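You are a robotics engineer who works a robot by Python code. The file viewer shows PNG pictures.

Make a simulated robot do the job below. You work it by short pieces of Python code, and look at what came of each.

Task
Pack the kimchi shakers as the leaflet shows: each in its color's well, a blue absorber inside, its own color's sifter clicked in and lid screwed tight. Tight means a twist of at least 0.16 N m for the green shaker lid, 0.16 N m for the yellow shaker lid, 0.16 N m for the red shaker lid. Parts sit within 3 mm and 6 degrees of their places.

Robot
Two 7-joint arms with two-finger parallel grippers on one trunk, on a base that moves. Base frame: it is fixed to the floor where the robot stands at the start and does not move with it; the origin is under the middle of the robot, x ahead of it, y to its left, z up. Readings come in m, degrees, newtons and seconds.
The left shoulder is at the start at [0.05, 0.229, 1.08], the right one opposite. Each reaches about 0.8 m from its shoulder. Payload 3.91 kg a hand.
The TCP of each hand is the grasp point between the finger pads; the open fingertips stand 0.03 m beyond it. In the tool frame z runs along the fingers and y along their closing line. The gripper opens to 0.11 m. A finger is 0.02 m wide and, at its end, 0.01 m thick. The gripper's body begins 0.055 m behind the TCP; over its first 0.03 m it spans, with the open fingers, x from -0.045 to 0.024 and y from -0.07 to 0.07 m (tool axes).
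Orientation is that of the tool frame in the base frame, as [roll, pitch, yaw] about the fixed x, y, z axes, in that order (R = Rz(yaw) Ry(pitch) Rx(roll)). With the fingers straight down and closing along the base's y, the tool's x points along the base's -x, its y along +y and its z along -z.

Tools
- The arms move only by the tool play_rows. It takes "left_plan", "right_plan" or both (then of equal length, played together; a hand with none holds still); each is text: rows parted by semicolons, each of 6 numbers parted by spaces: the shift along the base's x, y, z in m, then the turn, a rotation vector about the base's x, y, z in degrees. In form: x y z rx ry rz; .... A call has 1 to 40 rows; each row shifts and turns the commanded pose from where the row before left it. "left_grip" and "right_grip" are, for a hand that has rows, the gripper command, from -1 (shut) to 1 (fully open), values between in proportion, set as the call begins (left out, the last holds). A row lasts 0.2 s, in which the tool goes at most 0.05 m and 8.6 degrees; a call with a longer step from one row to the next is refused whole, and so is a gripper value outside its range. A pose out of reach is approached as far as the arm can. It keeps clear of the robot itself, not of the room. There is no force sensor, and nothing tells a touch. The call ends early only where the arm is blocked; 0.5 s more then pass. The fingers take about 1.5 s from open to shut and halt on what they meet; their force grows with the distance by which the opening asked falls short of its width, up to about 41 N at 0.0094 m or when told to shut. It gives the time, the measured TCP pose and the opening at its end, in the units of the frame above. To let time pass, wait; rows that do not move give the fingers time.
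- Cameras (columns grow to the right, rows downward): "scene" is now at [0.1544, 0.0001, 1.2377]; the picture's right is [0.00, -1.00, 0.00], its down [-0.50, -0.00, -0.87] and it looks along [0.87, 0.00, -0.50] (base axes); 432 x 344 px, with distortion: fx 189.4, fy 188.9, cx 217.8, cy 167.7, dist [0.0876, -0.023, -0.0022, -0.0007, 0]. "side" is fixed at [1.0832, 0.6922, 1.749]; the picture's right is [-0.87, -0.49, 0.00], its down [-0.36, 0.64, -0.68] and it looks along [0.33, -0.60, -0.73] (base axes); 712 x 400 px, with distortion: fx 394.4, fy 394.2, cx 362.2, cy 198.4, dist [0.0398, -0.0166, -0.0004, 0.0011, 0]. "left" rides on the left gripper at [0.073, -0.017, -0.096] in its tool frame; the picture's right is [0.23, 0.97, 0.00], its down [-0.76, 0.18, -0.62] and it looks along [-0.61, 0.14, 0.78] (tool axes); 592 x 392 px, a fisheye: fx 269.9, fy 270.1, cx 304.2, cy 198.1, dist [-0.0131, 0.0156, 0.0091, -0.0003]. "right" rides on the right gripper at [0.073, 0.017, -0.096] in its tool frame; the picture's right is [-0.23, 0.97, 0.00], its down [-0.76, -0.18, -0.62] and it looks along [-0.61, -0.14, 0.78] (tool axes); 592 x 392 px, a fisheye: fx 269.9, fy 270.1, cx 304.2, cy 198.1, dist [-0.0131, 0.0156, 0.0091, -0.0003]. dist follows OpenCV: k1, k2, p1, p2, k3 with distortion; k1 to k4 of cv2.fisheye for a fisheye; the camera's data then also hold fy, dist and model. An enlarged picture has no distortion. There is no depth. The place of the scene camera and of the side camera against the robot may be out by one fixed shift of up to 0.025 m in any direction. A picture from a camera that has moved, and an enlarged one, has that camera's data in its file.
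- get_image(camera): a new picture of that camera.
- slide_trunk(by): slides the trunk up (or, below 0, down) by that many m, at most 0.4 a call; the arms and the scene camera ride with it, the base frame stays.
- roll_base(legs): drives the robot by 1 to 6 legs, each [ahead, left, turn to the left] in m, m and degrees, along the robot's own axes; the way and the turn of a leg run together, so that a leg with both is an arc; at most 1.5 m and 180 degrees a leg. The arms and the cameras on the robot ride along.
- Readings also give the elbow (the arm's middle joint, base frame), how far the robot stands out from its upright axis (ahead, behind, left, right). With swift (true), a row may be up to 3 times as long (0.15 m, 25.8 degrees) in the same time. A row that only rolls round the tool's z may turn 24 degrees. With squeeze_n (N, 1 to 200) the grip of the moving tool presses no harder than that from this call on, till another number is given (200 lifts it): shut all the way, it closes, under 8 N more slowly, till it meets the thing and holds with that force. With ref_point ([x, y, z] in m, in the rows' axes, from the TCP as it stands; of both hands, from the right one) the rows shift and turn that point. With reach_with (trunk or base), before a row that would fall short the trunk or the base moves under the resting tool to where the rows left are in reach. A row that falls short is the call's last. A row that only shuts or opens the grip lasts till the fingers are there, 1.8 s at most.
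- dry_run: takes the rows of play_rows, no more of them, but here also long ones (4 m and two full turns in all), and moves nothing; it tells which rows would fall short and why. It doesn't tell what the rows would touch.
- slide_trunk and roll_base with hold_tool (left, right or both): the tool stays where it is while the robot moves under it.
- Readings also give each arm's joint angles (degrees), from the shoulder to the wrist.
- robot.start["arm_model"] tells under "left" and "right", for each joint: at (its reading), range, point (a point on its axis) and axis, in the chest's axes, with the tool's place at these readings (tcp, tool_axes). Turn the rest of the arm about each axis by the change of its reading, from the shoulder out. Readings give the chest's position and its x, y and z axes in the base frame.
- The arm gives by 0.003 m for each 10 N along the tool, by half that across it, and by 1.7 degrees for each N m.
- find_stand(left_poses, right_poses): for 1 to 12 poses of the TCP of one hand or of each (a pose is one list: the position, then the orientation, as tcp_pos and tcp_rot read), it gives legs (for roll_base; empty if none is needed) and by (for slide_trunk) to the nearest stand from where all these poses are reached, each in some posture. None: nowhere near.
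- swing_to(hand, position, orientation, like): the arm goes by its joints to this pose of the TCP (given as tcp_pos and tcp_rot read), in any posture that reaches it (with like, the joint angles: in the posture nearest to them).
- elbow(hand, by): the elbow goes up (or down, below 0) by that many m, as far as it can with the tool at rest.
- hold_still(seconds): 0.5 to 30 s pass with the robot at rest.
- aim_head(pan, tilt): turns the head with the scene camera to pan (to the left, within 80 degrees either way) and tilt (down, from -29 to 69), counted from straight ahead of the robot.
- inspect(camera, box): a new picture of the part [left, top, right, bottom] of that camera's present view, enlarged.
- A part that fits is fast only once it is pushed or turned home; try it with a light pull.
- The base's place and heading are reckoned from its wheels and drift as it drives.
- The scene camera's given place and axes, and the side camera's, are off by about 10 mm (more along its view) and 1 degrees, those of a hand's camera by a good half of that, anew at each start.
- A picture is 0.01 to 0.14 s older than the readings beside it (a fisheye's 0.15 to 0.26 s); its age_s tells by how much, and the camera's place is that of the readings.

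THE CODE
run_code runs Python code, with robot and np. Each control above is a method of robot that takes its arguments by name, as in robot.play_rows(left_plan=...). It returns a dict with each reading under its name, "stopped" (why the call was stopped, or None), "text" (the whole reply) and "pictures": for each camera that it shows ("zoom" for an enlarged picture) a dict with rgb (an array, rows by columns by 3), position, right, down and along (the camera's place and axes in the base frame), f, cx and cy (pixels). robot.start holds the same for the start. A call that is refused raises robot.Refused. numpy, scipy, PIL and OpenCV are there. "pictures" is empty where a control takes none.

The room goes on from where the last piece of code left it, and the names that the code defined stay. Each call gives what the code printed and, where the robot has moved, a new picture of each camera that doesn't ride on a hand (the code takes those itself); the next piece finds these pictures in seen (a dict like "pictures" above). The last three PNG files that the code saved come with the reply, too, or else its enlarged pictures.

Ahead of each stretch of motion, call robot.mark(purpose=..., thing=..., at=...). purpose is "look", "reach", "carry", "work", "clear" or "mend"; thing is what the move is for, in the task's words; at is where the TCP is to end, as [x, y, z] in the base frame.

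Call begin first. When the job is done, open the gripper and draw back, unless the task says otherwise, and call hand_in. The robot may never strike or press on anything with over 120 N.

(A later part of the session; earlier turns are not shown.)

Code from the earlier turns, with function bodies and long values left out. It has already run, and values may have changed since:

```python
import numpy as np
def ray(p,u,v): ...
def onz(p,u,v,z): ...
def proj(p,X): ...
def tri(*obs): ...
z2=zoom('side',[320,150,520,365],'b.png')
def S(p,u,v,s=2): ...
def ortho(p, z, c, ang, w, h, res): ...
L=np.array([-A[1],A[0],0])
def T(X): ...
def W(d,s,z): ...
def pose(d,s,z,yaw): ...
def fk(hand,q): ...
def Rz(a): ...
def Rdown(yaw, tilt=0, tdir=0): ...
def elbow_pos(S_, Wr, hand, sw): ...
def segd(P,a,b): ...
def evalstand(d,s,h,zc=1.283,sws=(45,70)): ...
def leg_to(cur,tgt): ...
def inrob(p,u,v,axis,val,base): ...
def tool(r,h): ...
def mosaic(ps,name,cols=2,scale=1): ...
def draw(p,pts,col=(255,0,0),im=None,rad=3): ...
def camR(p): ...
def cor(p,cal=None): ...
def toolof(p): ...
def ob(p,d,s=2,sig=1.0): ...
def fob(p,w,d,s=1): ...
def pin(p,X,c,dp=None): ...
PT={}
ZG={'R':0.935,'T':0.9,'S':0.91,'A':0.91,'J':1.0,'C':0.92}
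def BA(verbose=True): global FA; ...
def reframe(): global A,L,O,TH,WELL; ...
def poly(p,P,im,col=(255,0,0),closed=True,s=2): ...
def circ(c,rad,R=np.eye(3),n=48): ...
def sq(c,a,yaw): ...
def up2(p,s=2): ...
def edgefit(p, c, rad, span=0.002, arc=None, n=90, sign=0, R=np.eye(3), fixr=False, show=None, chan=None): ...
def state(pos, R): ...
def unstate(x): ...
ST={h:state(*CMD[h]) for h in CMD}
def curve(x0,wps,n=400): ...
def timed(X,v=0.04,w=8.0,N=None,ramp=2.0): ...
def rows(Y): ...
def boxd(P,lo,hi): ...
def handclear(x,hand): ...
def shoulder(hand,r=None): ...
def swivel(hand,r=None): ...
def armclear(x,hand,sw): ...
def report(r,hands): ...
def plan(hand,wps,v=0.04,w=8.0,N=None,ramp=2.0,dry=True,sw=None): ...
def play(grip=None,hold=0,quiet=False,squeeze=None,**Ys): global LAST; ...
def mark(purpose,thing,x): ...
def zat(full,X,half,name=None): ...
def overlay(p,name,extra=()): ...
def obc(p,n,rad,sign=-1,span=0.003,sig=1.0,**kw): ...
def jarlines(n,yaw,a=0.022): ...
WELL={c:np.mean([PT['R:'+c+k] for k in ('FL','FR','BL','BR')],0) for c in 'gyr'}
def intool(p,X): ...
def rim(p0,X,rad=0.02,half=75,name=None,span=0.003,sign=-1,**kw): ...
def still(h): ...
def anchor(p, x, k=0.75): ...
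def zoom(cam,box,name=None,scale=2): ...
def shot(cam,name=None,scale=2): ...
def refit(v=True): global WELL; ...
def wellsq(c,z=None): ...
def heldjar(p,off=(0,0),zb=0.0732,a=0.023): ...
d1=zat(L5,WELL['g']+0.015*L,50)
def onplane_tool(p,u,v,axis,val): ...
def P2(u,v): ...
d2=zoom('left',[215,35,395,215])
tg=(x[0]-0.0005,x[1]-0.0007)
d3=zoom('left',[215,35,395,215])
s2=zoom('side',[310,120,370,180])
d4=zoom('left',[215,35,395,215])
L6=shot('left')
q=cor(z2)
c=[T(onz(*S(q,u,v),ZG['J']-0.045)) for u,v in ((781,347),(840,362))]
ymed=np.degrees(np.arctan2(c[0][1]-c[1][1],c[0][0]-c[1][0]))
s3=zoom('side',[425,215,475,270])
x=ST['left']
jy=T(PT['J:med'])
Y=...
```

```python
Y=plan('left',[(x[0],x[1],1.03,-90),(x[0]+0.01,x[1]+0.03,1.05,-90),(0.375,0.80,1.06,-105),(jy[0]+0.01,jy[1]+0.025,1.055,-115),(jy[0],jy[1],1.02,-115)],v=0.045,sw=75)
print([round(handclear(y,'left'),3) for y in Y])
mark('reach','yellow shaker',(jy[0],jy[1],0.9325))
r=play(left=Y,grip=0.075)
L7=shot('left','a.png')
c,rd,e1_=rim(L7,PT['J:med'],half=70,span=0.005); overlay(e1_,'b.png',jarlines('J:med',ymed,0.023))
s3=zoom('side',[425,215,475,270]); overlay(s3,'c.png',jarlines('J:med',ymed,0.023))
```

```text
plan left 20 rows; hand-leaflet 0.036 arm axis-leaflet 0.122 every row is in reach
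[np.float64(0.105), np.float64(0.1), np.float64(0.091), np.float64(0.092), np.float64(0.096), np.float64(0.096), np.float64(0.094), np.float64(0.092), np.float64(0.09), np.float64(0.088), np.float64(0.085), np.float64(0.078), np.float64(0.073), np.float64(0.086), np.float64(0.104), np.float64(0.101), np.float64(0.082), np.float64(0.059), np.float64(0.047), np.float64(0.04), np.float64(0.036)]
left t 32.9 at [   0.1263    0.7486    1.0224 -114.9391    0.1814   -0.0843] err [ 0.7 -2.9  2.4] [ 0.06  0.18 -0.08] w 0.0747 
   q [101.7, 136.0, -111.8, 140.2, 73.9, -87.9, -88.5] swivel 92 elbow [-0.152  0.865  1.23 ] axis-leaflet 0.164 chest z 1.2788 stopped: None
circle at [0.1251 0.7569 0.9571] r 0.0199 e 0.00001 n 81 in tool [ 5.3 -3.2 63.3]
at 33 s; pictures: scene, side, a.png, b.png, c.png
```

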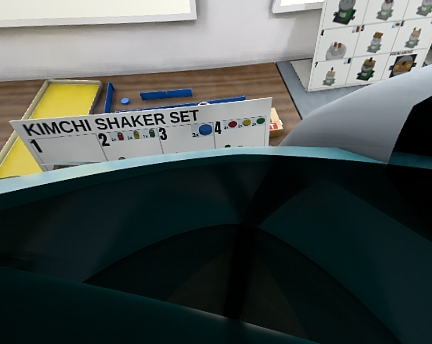

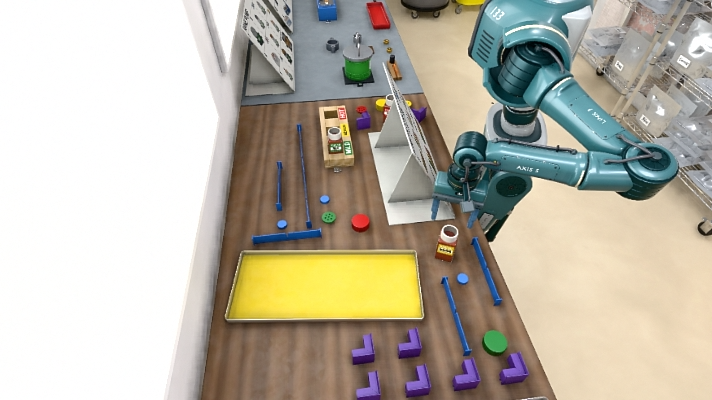

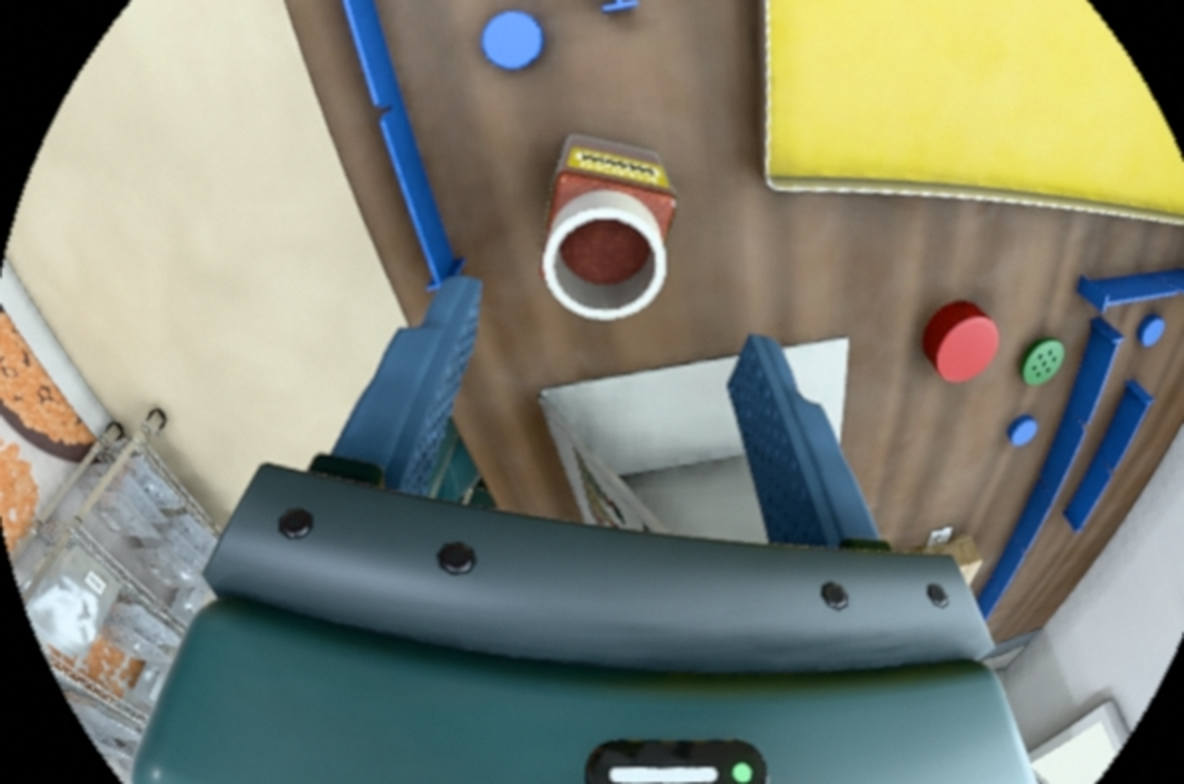

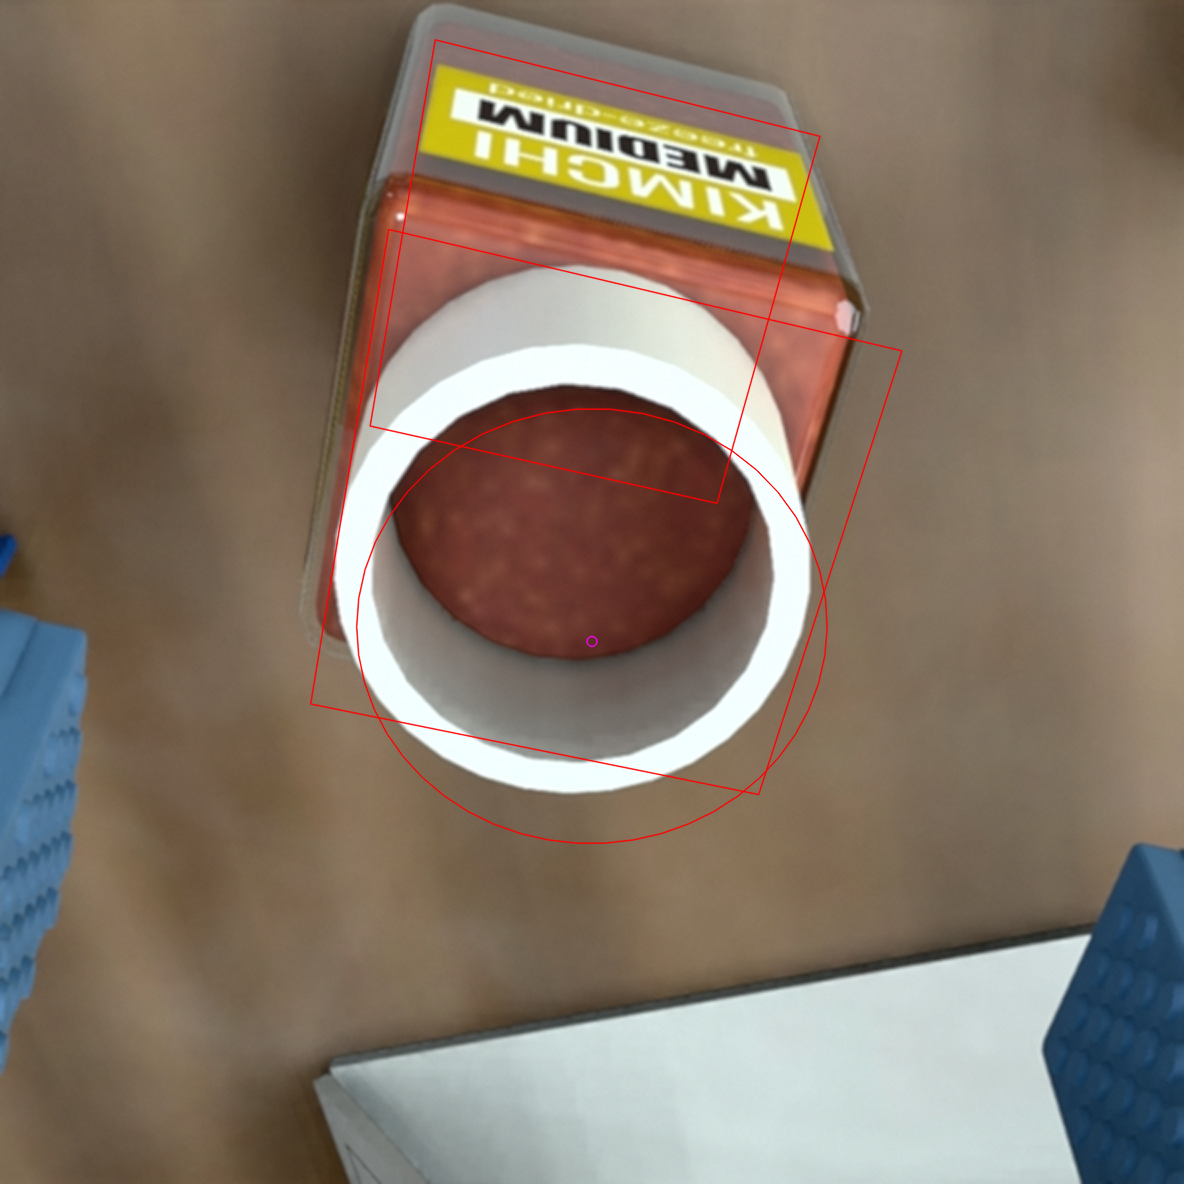

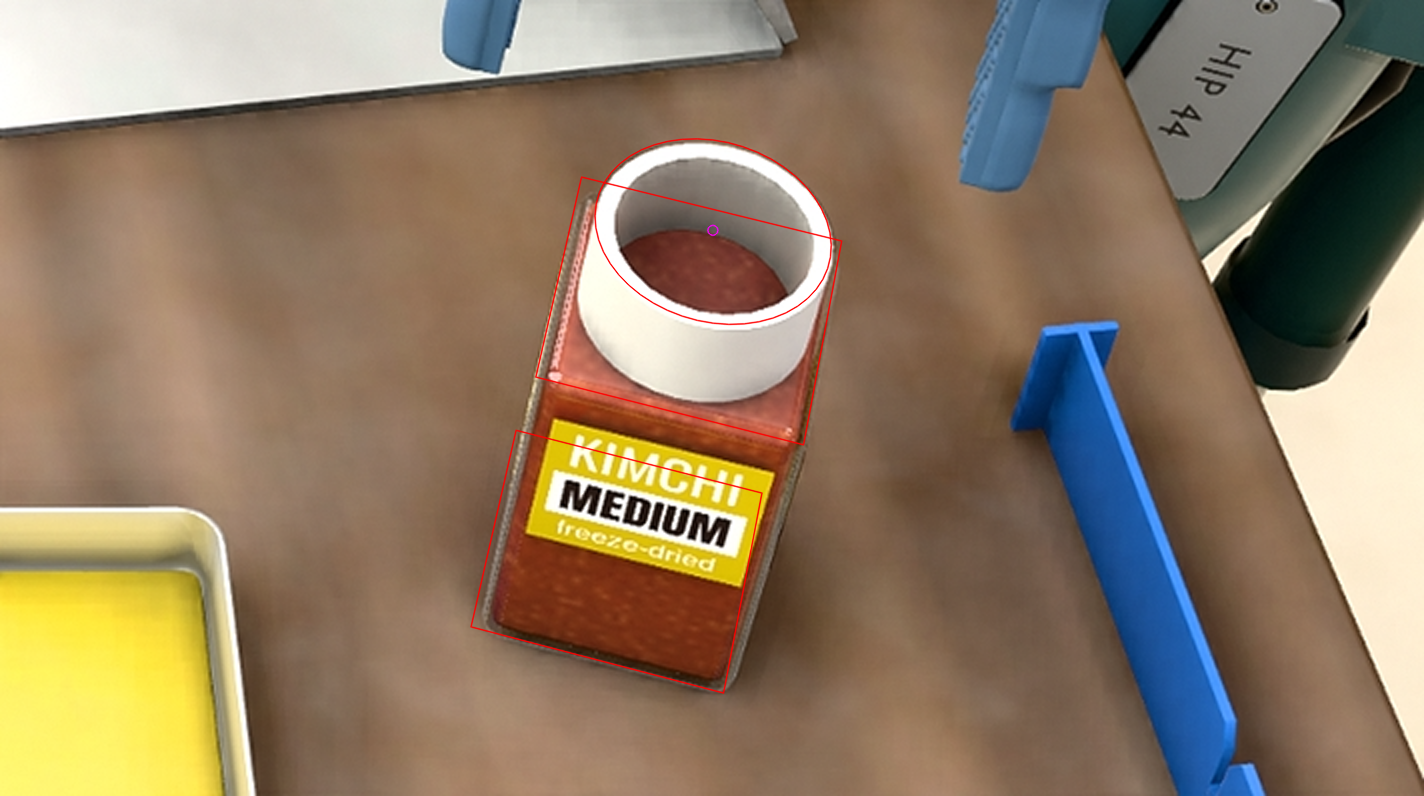

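```python
obc(e1_,'J:med',0.02,span=0.007)
e2_=zoom('left',[410,130,590,260]); overlay(e2_,'a.png')
obc(e2_,'A:2',0.0133,span=0.004,sig=1.5); obc(e2_,'S:g',0.0194,span=0.004,sig=1.5); obc(e2_,'A:3',0.0133,span=0.004,sig=1.5); obc(e2_,'C:r',0.0243,chan=(1,0,0),span=0.004,sig=1.5)
e3_=zat(L7,PT['A:1'],40); obc(e3_,'A:1',0.0133,span=0.007); overlay(e3_,'b.png')
q=cor(e1_); c=[T(onz(*S(q,u,v),ZG['J']-0.03)) for u,v in ((420,151),(833,251))]; print(np.degrees(np.arctan2(c[1][1]-c[0][1],c[1][0]-c[0][0])))
refit()
for n in PT:
    if n[0]!='R': print(n,T(PT[n]))
```

```text
J:med left r 0.0199 e 0.00003 n 82 [-0.5  5.4  0. ]
A:2 left r 0.0134 e 0.00027 n 90 [-3.1  3.1  0. ]
S:g left r 0.0194 e 0.00015 n 80 [-3.5  2.8  0. ]
A:3 left r 0.0134 e 0.00028 n 90 [-3.7  2.5  0. ]
C:r left r 0.0242 e 0.00015 n 90 [-2.7  2.1  0. ]
A:1 left r 0.0133 e 0.00009 n 90 [-0.   3.7  0. ]
-25.022768394598245
left [-1.5392 -1.7503 -3.6819] [0.4795 0.1581 0.3408] sd [0.3 0.4 0.4] [0.11 0.09 0.07]
right [ 1.2627 -1.5914  5.9429] [ 0.0857 -0.4063  0.0685] sd [0.3 0.4 0.4] [0.12 0.11 0.07]
side [-0.875  20.2316  8.2597] [-0.595  -0.6507 -1.6209] sd [2.6 1.9 2.3] [0.09 0.12 0.09]
finger [0.0096 0.03  ] {'A': (np.float64(0.8649), np.float64(0.0009)), 'C': (np.float64(0.8771), np.float64(0.0009)), 'J': (np.float64(0.9566), np.float64(0.0008)), 'R': (np.float64(0.892), np.float64(0.0007)), 'S': (np.float64(0.8667), np.float64(0.0009)), 'T': (np.float64(0.8581), np.float64(0.001))}
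rms 0.6191005285926882 finger res [ 0.1  0.1  0.  -0.9 -0.1  0.4 -0.8  0.4 -0.1 -0.4  0.3  0.2 -0.   0.3
  0.   0.3]
left [ 0.59 -0.13  0.38] [-0.02 -0.07  0.05]
left [-0.01  0.58 -0.35] [0.07 0.03 0.04]
left [-0.14  0.15  0.  ] [0.02 0.01 0.01]
left [ 0.18 -0.38  0.29] [-0.1  -0.02  0.01]
left [-0.13 -0.44  0.16] [-0.05 -0.   -0.03]
left [ 0.17 -0.07  0.06] [-0.   -0.01 -0.01]
left [0.05 0.14 0.03] [ 0.   -0.    0.02]
left [-0.05  0.06 -0.32] [ 0.02  0.01 -0.01]
left [-0.16  0.43 -0.07] [ 0.03  0.01 -0.01]
right [-0.46 -0.3  -0.18] [-0.04  0.03  0.  ]
{'g': array([0.3751, 0.3318, 0.892 ]), 'y': array([0.3752, 0.2368, 0.892 ]), 'r': array([0.3748, 0.1422, 0.892 ])}
A:1 [0.101  0.8365 0.8649]
A:2 [0.4248 0.5231 0.8649]
A:3 [0.55   0.6028 0.8649]
C:g [0.0825 1.0032 0.8771]
C:r [0.3326 0.6295 0.8771]
C:y [0.176  0.0716 0.8771]
J:hot [0.163  0.1622 0.9566]
J:med [0.1256 0.7558 0.9566]
J:mild [0.369  0.4606 0.9566]
S:g [0.4186 0.5958 0.8667]
S:r [0.2574 0.0864 0.8667]
S:y [0.0842 0.0725 0.8667]
T:FL [0.3203 0.3819 0.8581]
T:corner [-0.0034  0.0005  0.8581]
T:leafBL [0.2512 0.6403 0.8581]
T:leafBR [0.252  0.2209 0.8581]
leafTR [0.2122 0.2205 1.1223]
J:mild0 [0.3319 0.5203 0.9566]
K:g [0.3743 0.3313 0.964 ]
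at 33 s; pictures: a.png, b.png
```

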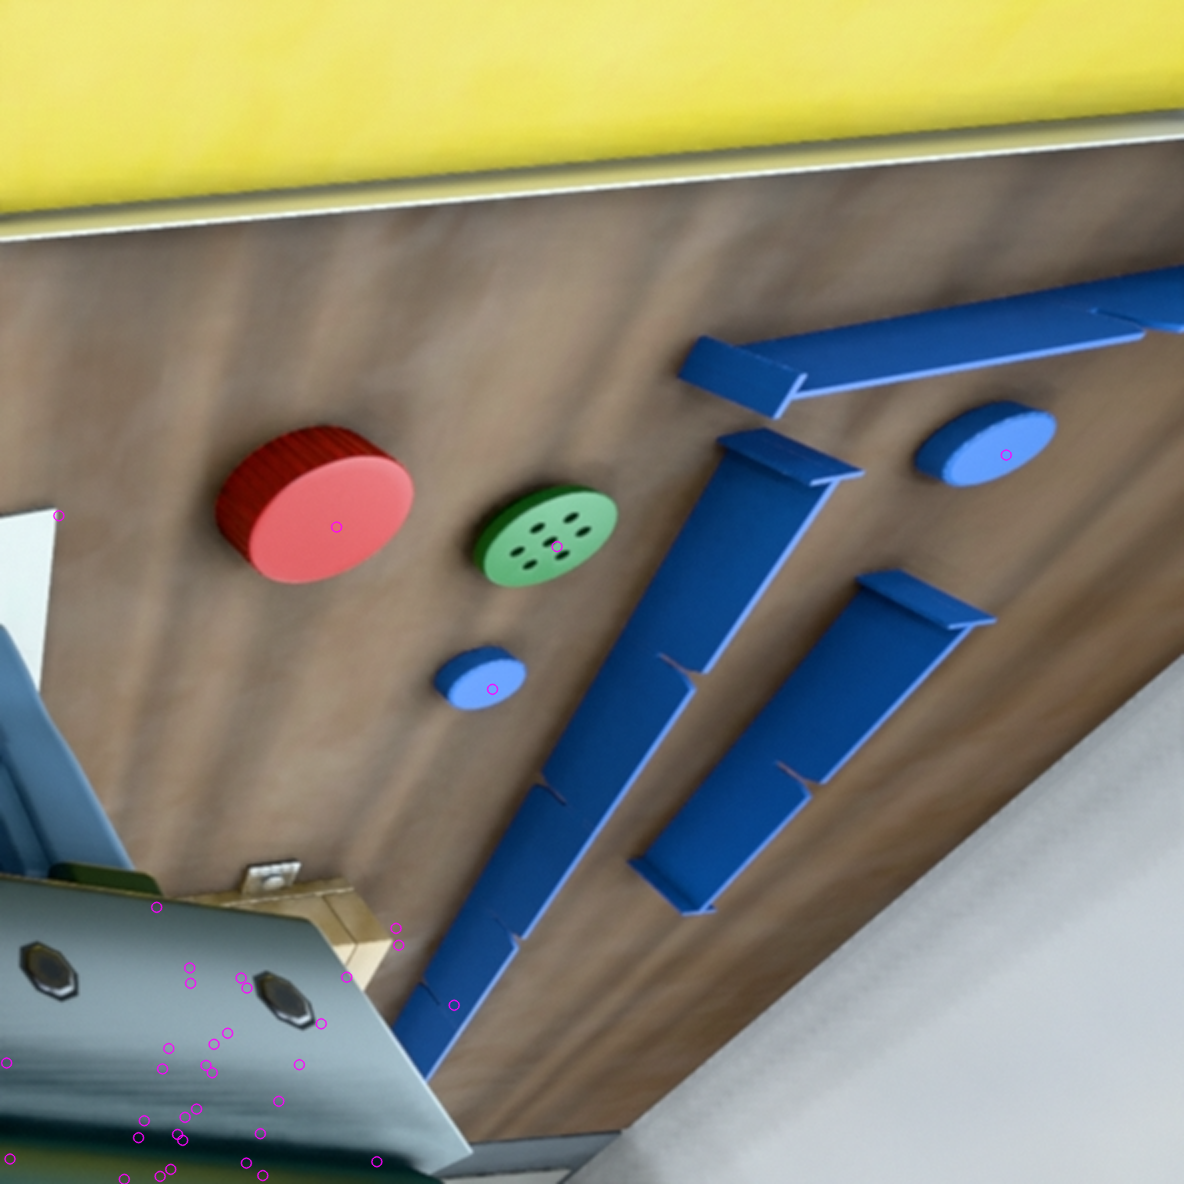

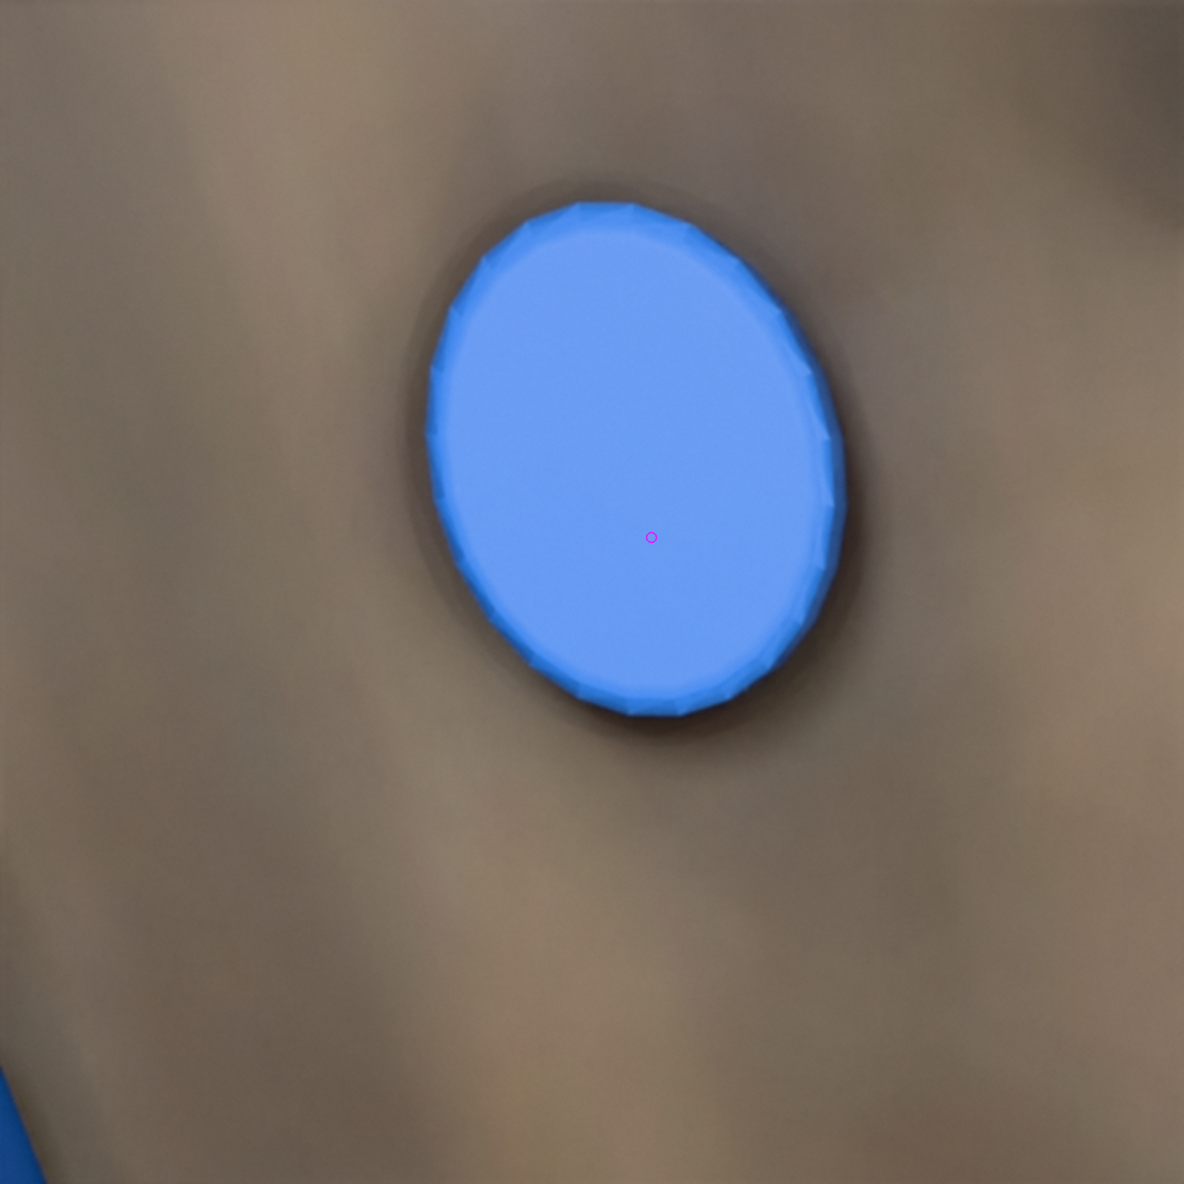

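```python
jy=T(PT['J:med']); tg=(jy[0],jy[1]+0.0005)
Y=plan('left',[(*tg,0.99,-115),(*tg,0.9315,-115)],v=0.03)
r=play(left=Y)
L8=shot('left'); c,rd,z=rim(L8,PT['J:med'],name='b.png',half=90)
off=intool(z,c)
if abs(off[0])<0.003 and abs(off[1])<0.003 and abs(rd-0.02)<0.0006:
    r=play(left=still('left'),grip=0,squeeze=25)
    L8=shot('left','a.png'); c,rd,z=rim(L8,c,name='b.png',half=90)
```

```text
plan left 6 rows; hand-leaflet 0.034 arm axis-leaflet 0.138 every row is in reach
left t 34.5 at [   0.1246    0.7531    0.9329 -114.9391    0.0907   -0.0422] err [-1.  -3.2  1.4] [ 0.06  0.09 -0.04] w 0.0747 
   q [96.1, 128.7, -130.1, 131.8, 61.7, -67.3, -84.3] swivel 76 elbow [-0.121  0.876  1.248] axis-leaflet 0.136 chest z 1.2802 stopped: None
circle at [0.1264 0.7559 0.9566] r 0.0198 e 0.00005 n 51 in tool [  0.5   0.9 -24.9]
left t 35.8 at [   0.1247    0.7531    0.9328 -114.9392    0.0485   -0.1328] err [-0.9 -3.1  1.3] [ 0.06  0.05 -0.13] w 0.0454 
   q [96.1, 128.7, -130.1, 131.8, 61.7, -67.2, -84.3] swivel 76 elbow [-0.121  0.876  1.248] axis-leaflet 0.136 chest z 1.2802 stopped: None
circle at [0.126  0.7565 0.9566] r 0.0199 e 0.00006 n 51 in tool [  0.8   0.2 -24.9]
at 36 s; pictures: scene, side, a.png, b.png
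```

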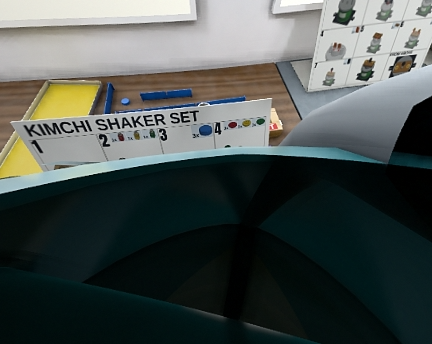

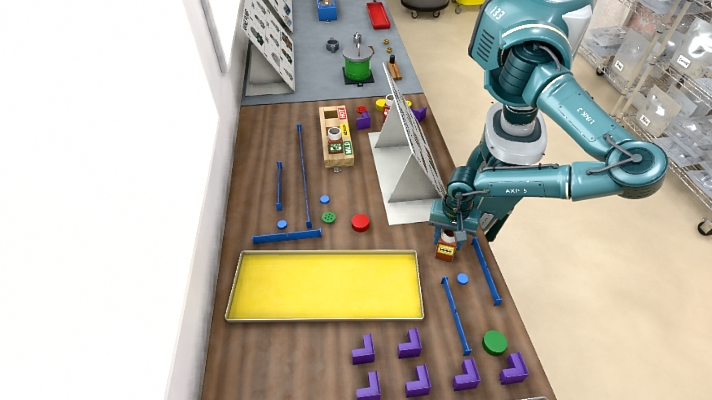

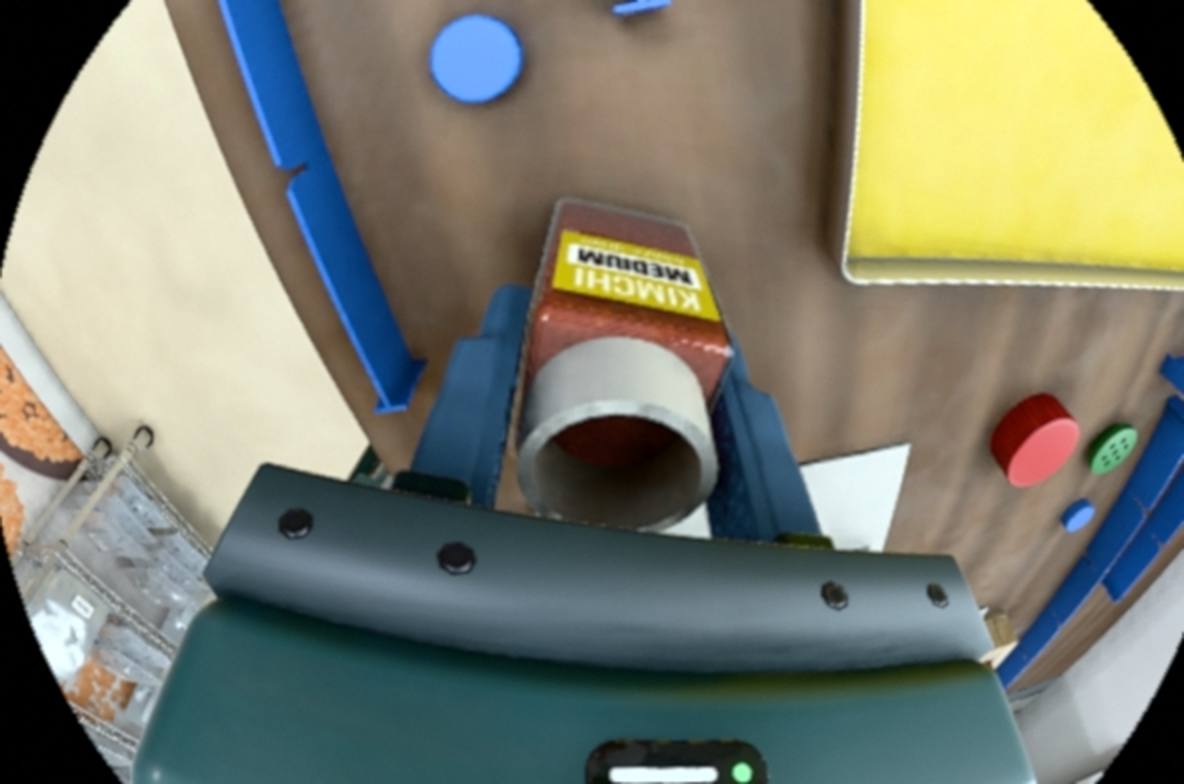

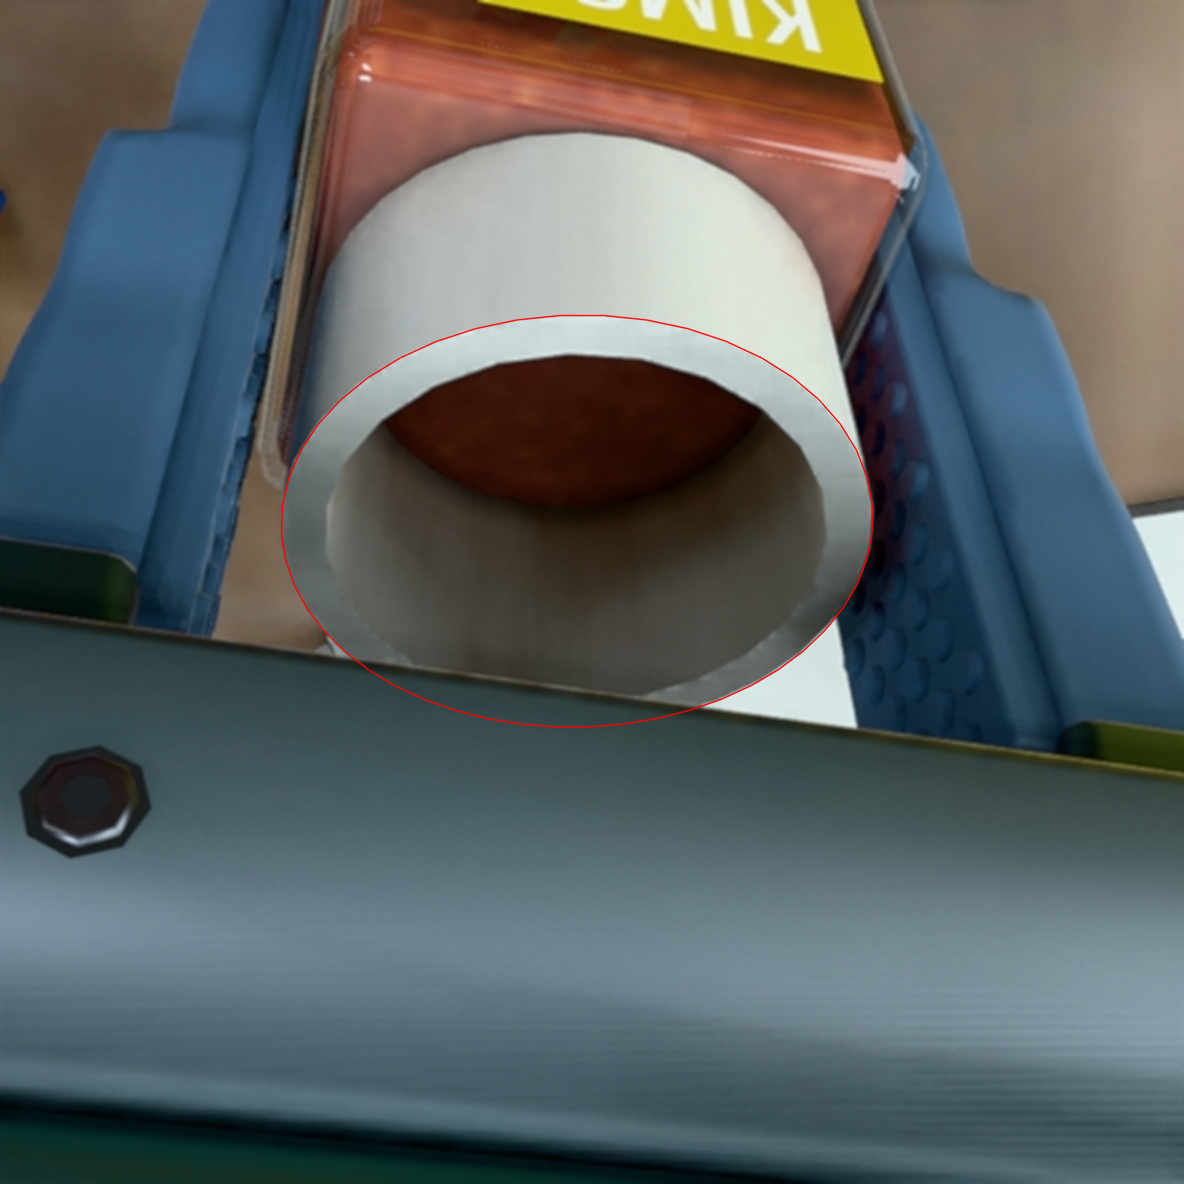

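```python
x=ST['left']; wy=T(WELL['y']); tg=(wy[0]-0.0005,wy[1]-0.0009)
mark('carry','yellow shaker',(*tg,0.9395))
Y=plan('left',[(x[0],x[1]+0.005,1.0,-115),(x[0]+0.02,x[1]+0.03,1.04,-113),(0.375,0.80,1.06,-102),(0.378,0.40,1.07,-90),(tg[0],tg[1],1.07,-90),(*tg,1.02,-90),(*tg,0.974,-90)],v=0.042,sw=92)
print([armclear(np.array([*tg,0.9385,-90,0,0]),'left',s) for s in (60,70,80,90,100)])
print([(round(y[1],3),round(y[2]-0.0735-0.965,3)) for y in Y[-12:]])
```

```text
plan left 25 rows; hand-leaflet 0.035 arm axis-leaflet 0.099 every row is in reach
[np.float64(0.12274684939709302), np.float64(0.11536133984478411), np.float64(0.10378088291286147), np.float64(0.08600086581618908), np.float64(0.0652695991757764)]
[(np.float64(0.551), np.float64(0.028)), (np.float64(0.511), np.float64(0.029)), (np.float64(0.47), np.float64(0.029)), (np.float64(0.429), np.float64(0.03)), (np.float64(0.388), np.float64(0.031)), (np.float64(0.348), np.float64(0.031)), (np.float64(0.307), np.float64(0.031)), (np.float64(0.266), np.float64(0.028)), (np.float64(0.236), np.float64(0.006)), (np.float64(0.236), np.float64(-0.033)), (np.float64(0.236), np.float64(-0.057)), (np.float64(0.236), np.float64(-0.064))]
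at 36 s; pictures: scene, side
```

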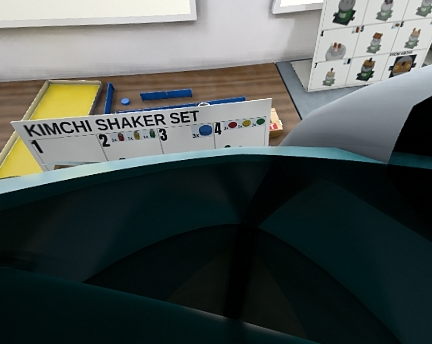

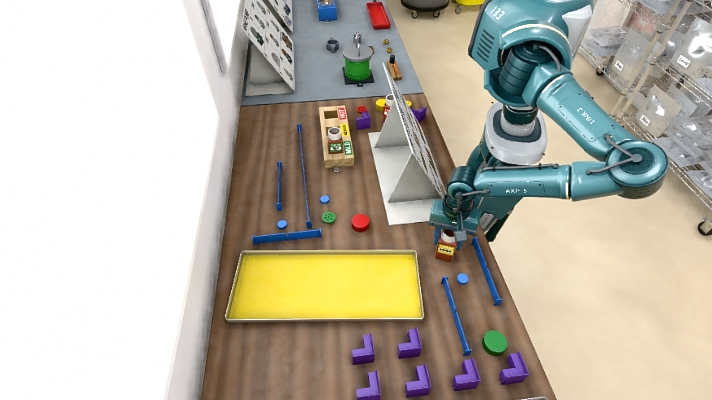

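```python
r=play(left=Y)
L9=shot('left')
d5=zoom('left',[215,35,395,215]); overlay(d5,'a.png')
d6=zat(L9,WELL['y']+0.015*L,50); overlay(d6,'b.png',heldjar(d6,zb=0.0734)+[wellsq('y')])
s2=zoom('side',[310,100,370,160]); overlay(s2,'c.png',heldjar(d6,zb=0.0734)+[wellsq('y')])
```

```text
left t 41.3 at [  0.375    0.2336   0.9777 -90.0391   0.0001   0.1   ] err [ 0.4 -2.3  3.7] [-0.04  0.    0.1 ] w 0.0458 
   q [84.0, 9.3, -102.5, 59.2, 91.8, -75.5, -19.4] swivel 82 elbow [0.263 0.498 1.239] axis-leaflet 0.120 chest z 1.2793 stopped: None
at 41 s; pictures: scene, side, a.png, b.png, c.png
```

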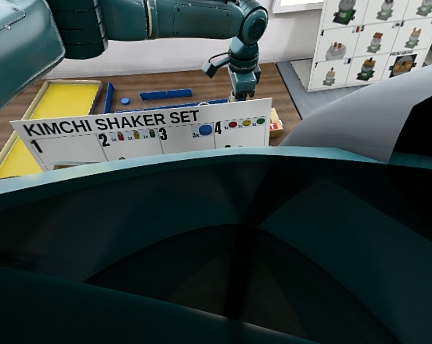

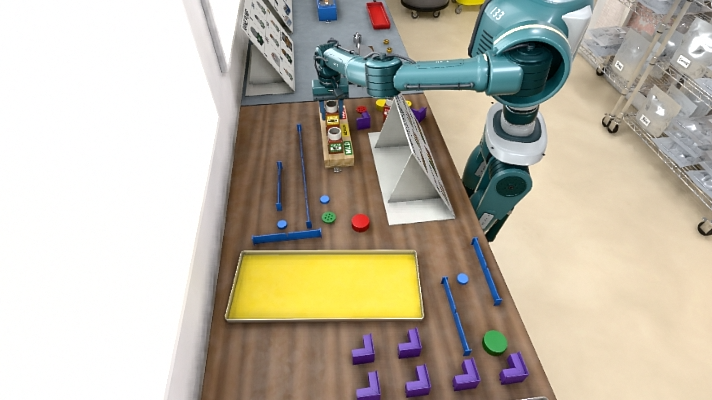

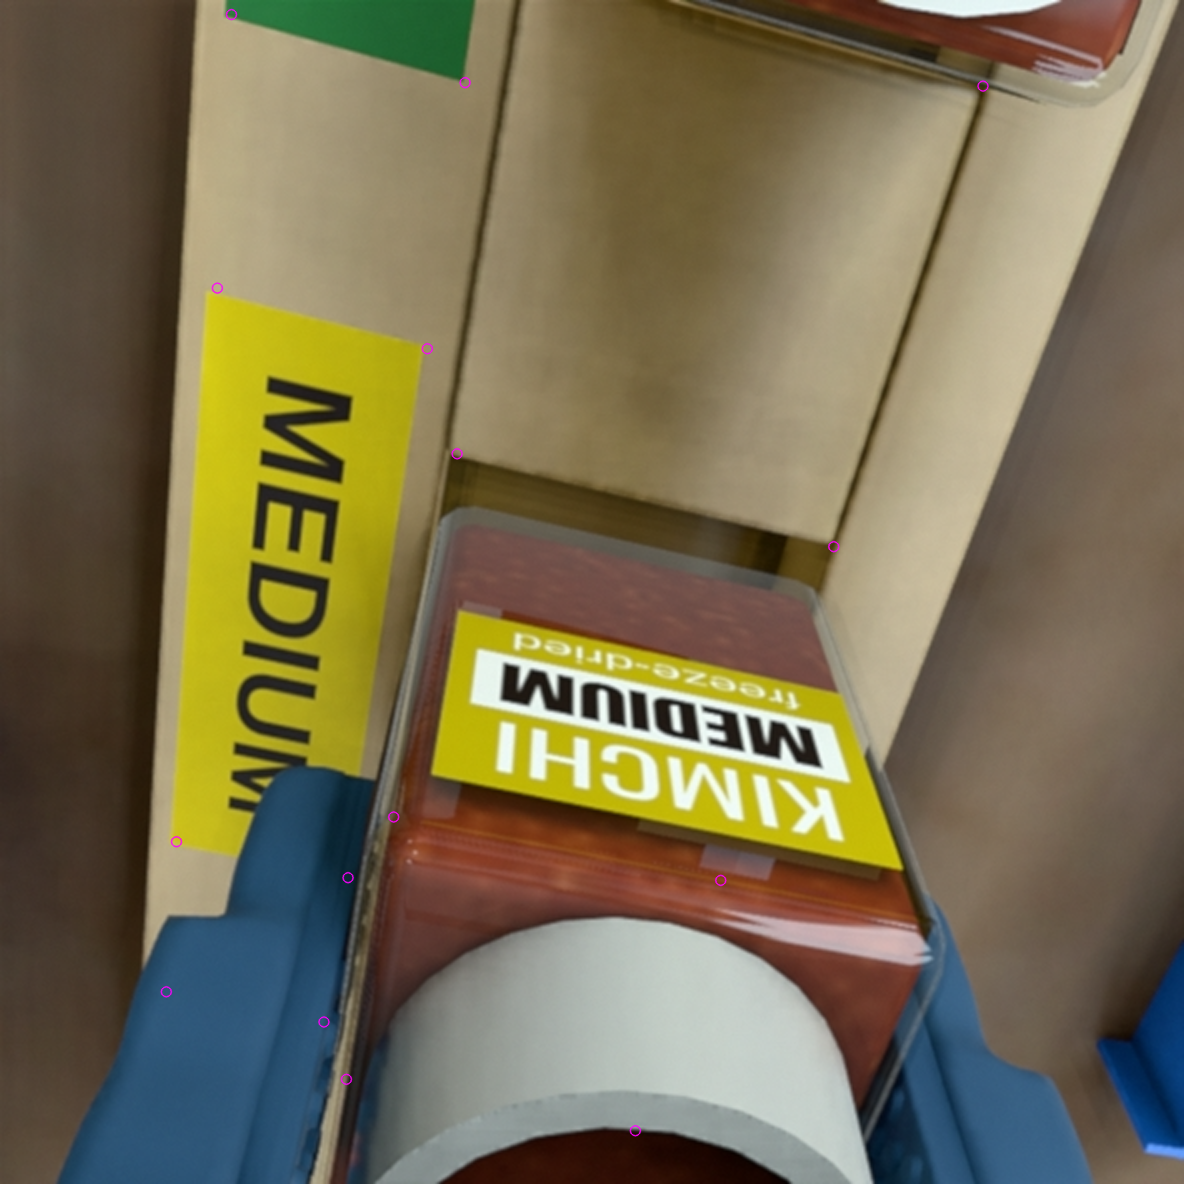

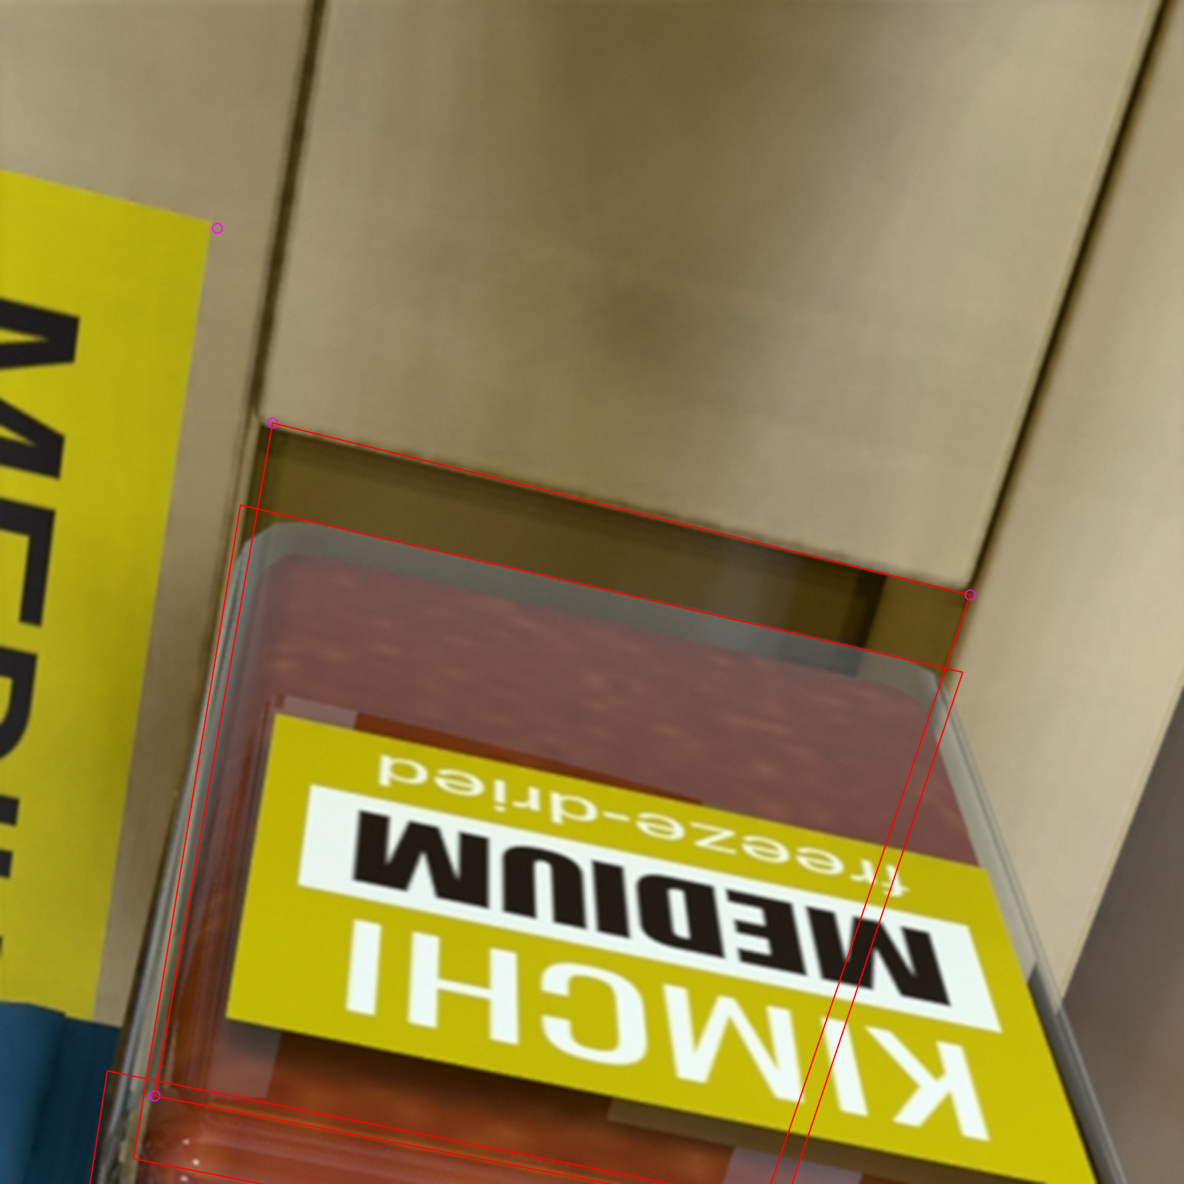

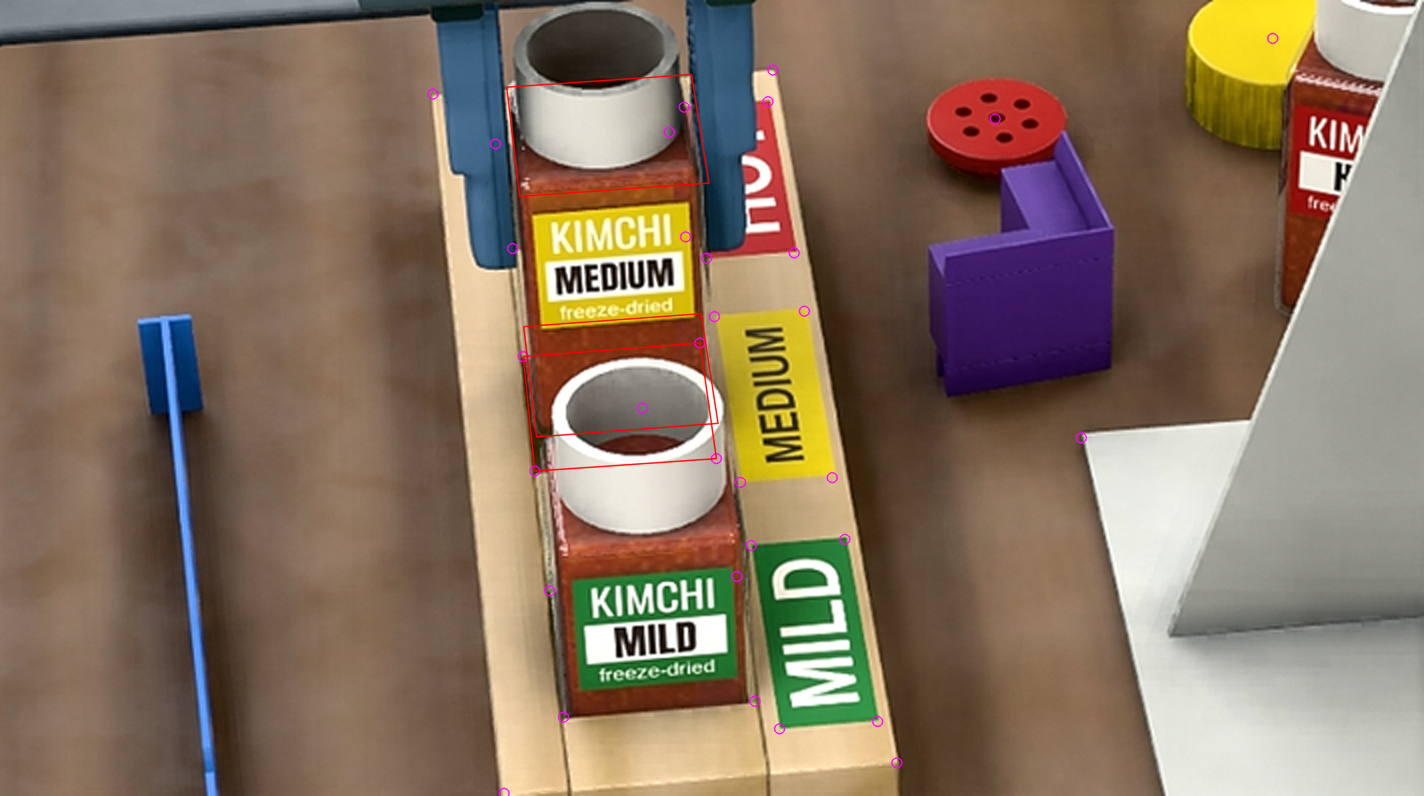

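```python
lab=[onplane_tool(d6,*P2(*uv),0,0.023)*1000 for uv in ((274,712),(984,868))]
foot=[onplane_tool(d6,*P2(*uv),2,0.0734)*1000 for uv in ((310,522),(900,657))]
wl=[intool(d6,onz(cor(d6),*P2(*uv),ZG['R']))*1000 for uv in ((263,424),(965,593))]
print(lab,foot,wl)
print('green case:',[onplane_tool(d1,*P2(*uv),2,0.0734)*1000 for uv in ((320,500),(905,633))],[intool(d1,onz(cor(d1),*P2(*uv),ZG['R']))*1000 for uv in ((263,443),(962,606))])
dx=np.mean(wl,0)[0]-np.mean(foot,0)[0]-0.7; dy=np.mean(wl,0)[1]-np.mean(lab,0)[1]; print(dx,dy)
ob(d5,{'R:lyFL':(207,290),'R:lyBL':(423,345),'R:lyFR':(173,843),'R:lgFR':(225,16),'R:lgBR':(464,81),'R:yFL':(451,454),'R:yBL':(833,545)},sig=2)
assert abs(dx)<2 and abs(dy)<2
tg=(tg[0]+dy/1000,tg[1]+dx/1000)
Y=plan('left',[(*tg,0.971,-90),(*tg,0.966,-90),(*tg,0.958,-90)],v=0.006,dry=False)
r=play(left=Y)
d7=zoom('left',[215,35,395,215]); overlay(d7,'a.png')
```

```text
[array([ 23.    , -18.8985,  41.573 ]), array([23.    , 19.7333, 41.7109])] [array([ 22.9276, -18.6851,  73.4   ]), array([23.0252, 18.8849, 73.4   ])] [array([ 25.3232, -22.6002,  82.5527]), array([25.1331, 23.7607, 82.5259])]
green case: [array([ 23.456, -18.839,  73.4  ]), array([23.6199, 18.1779, 73.4   ])] [array([ 23.3327, -22.9318,  82.3549]), array([23.378 , 23.2308, 82.3695])]
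1.55176145958336 0.16287971854094252
left t 42.7 at [  0.374    0.2349   0.9588 -90.0392  -0.0999   0.1001] err [-0.8 -2.5  0.8] [-0.04 -0.1   0.1 ] w 0.0458 
   q [82.2, 9.0, -102.7, 58.1, 90.9, -74.1, -19.9] swivel 82 elbow [0.26  0.499 1.232] axis-leaflet 0.113 chest z 1.2793 stopped: None
at 43 s; pictures: scene, side, a.png
```

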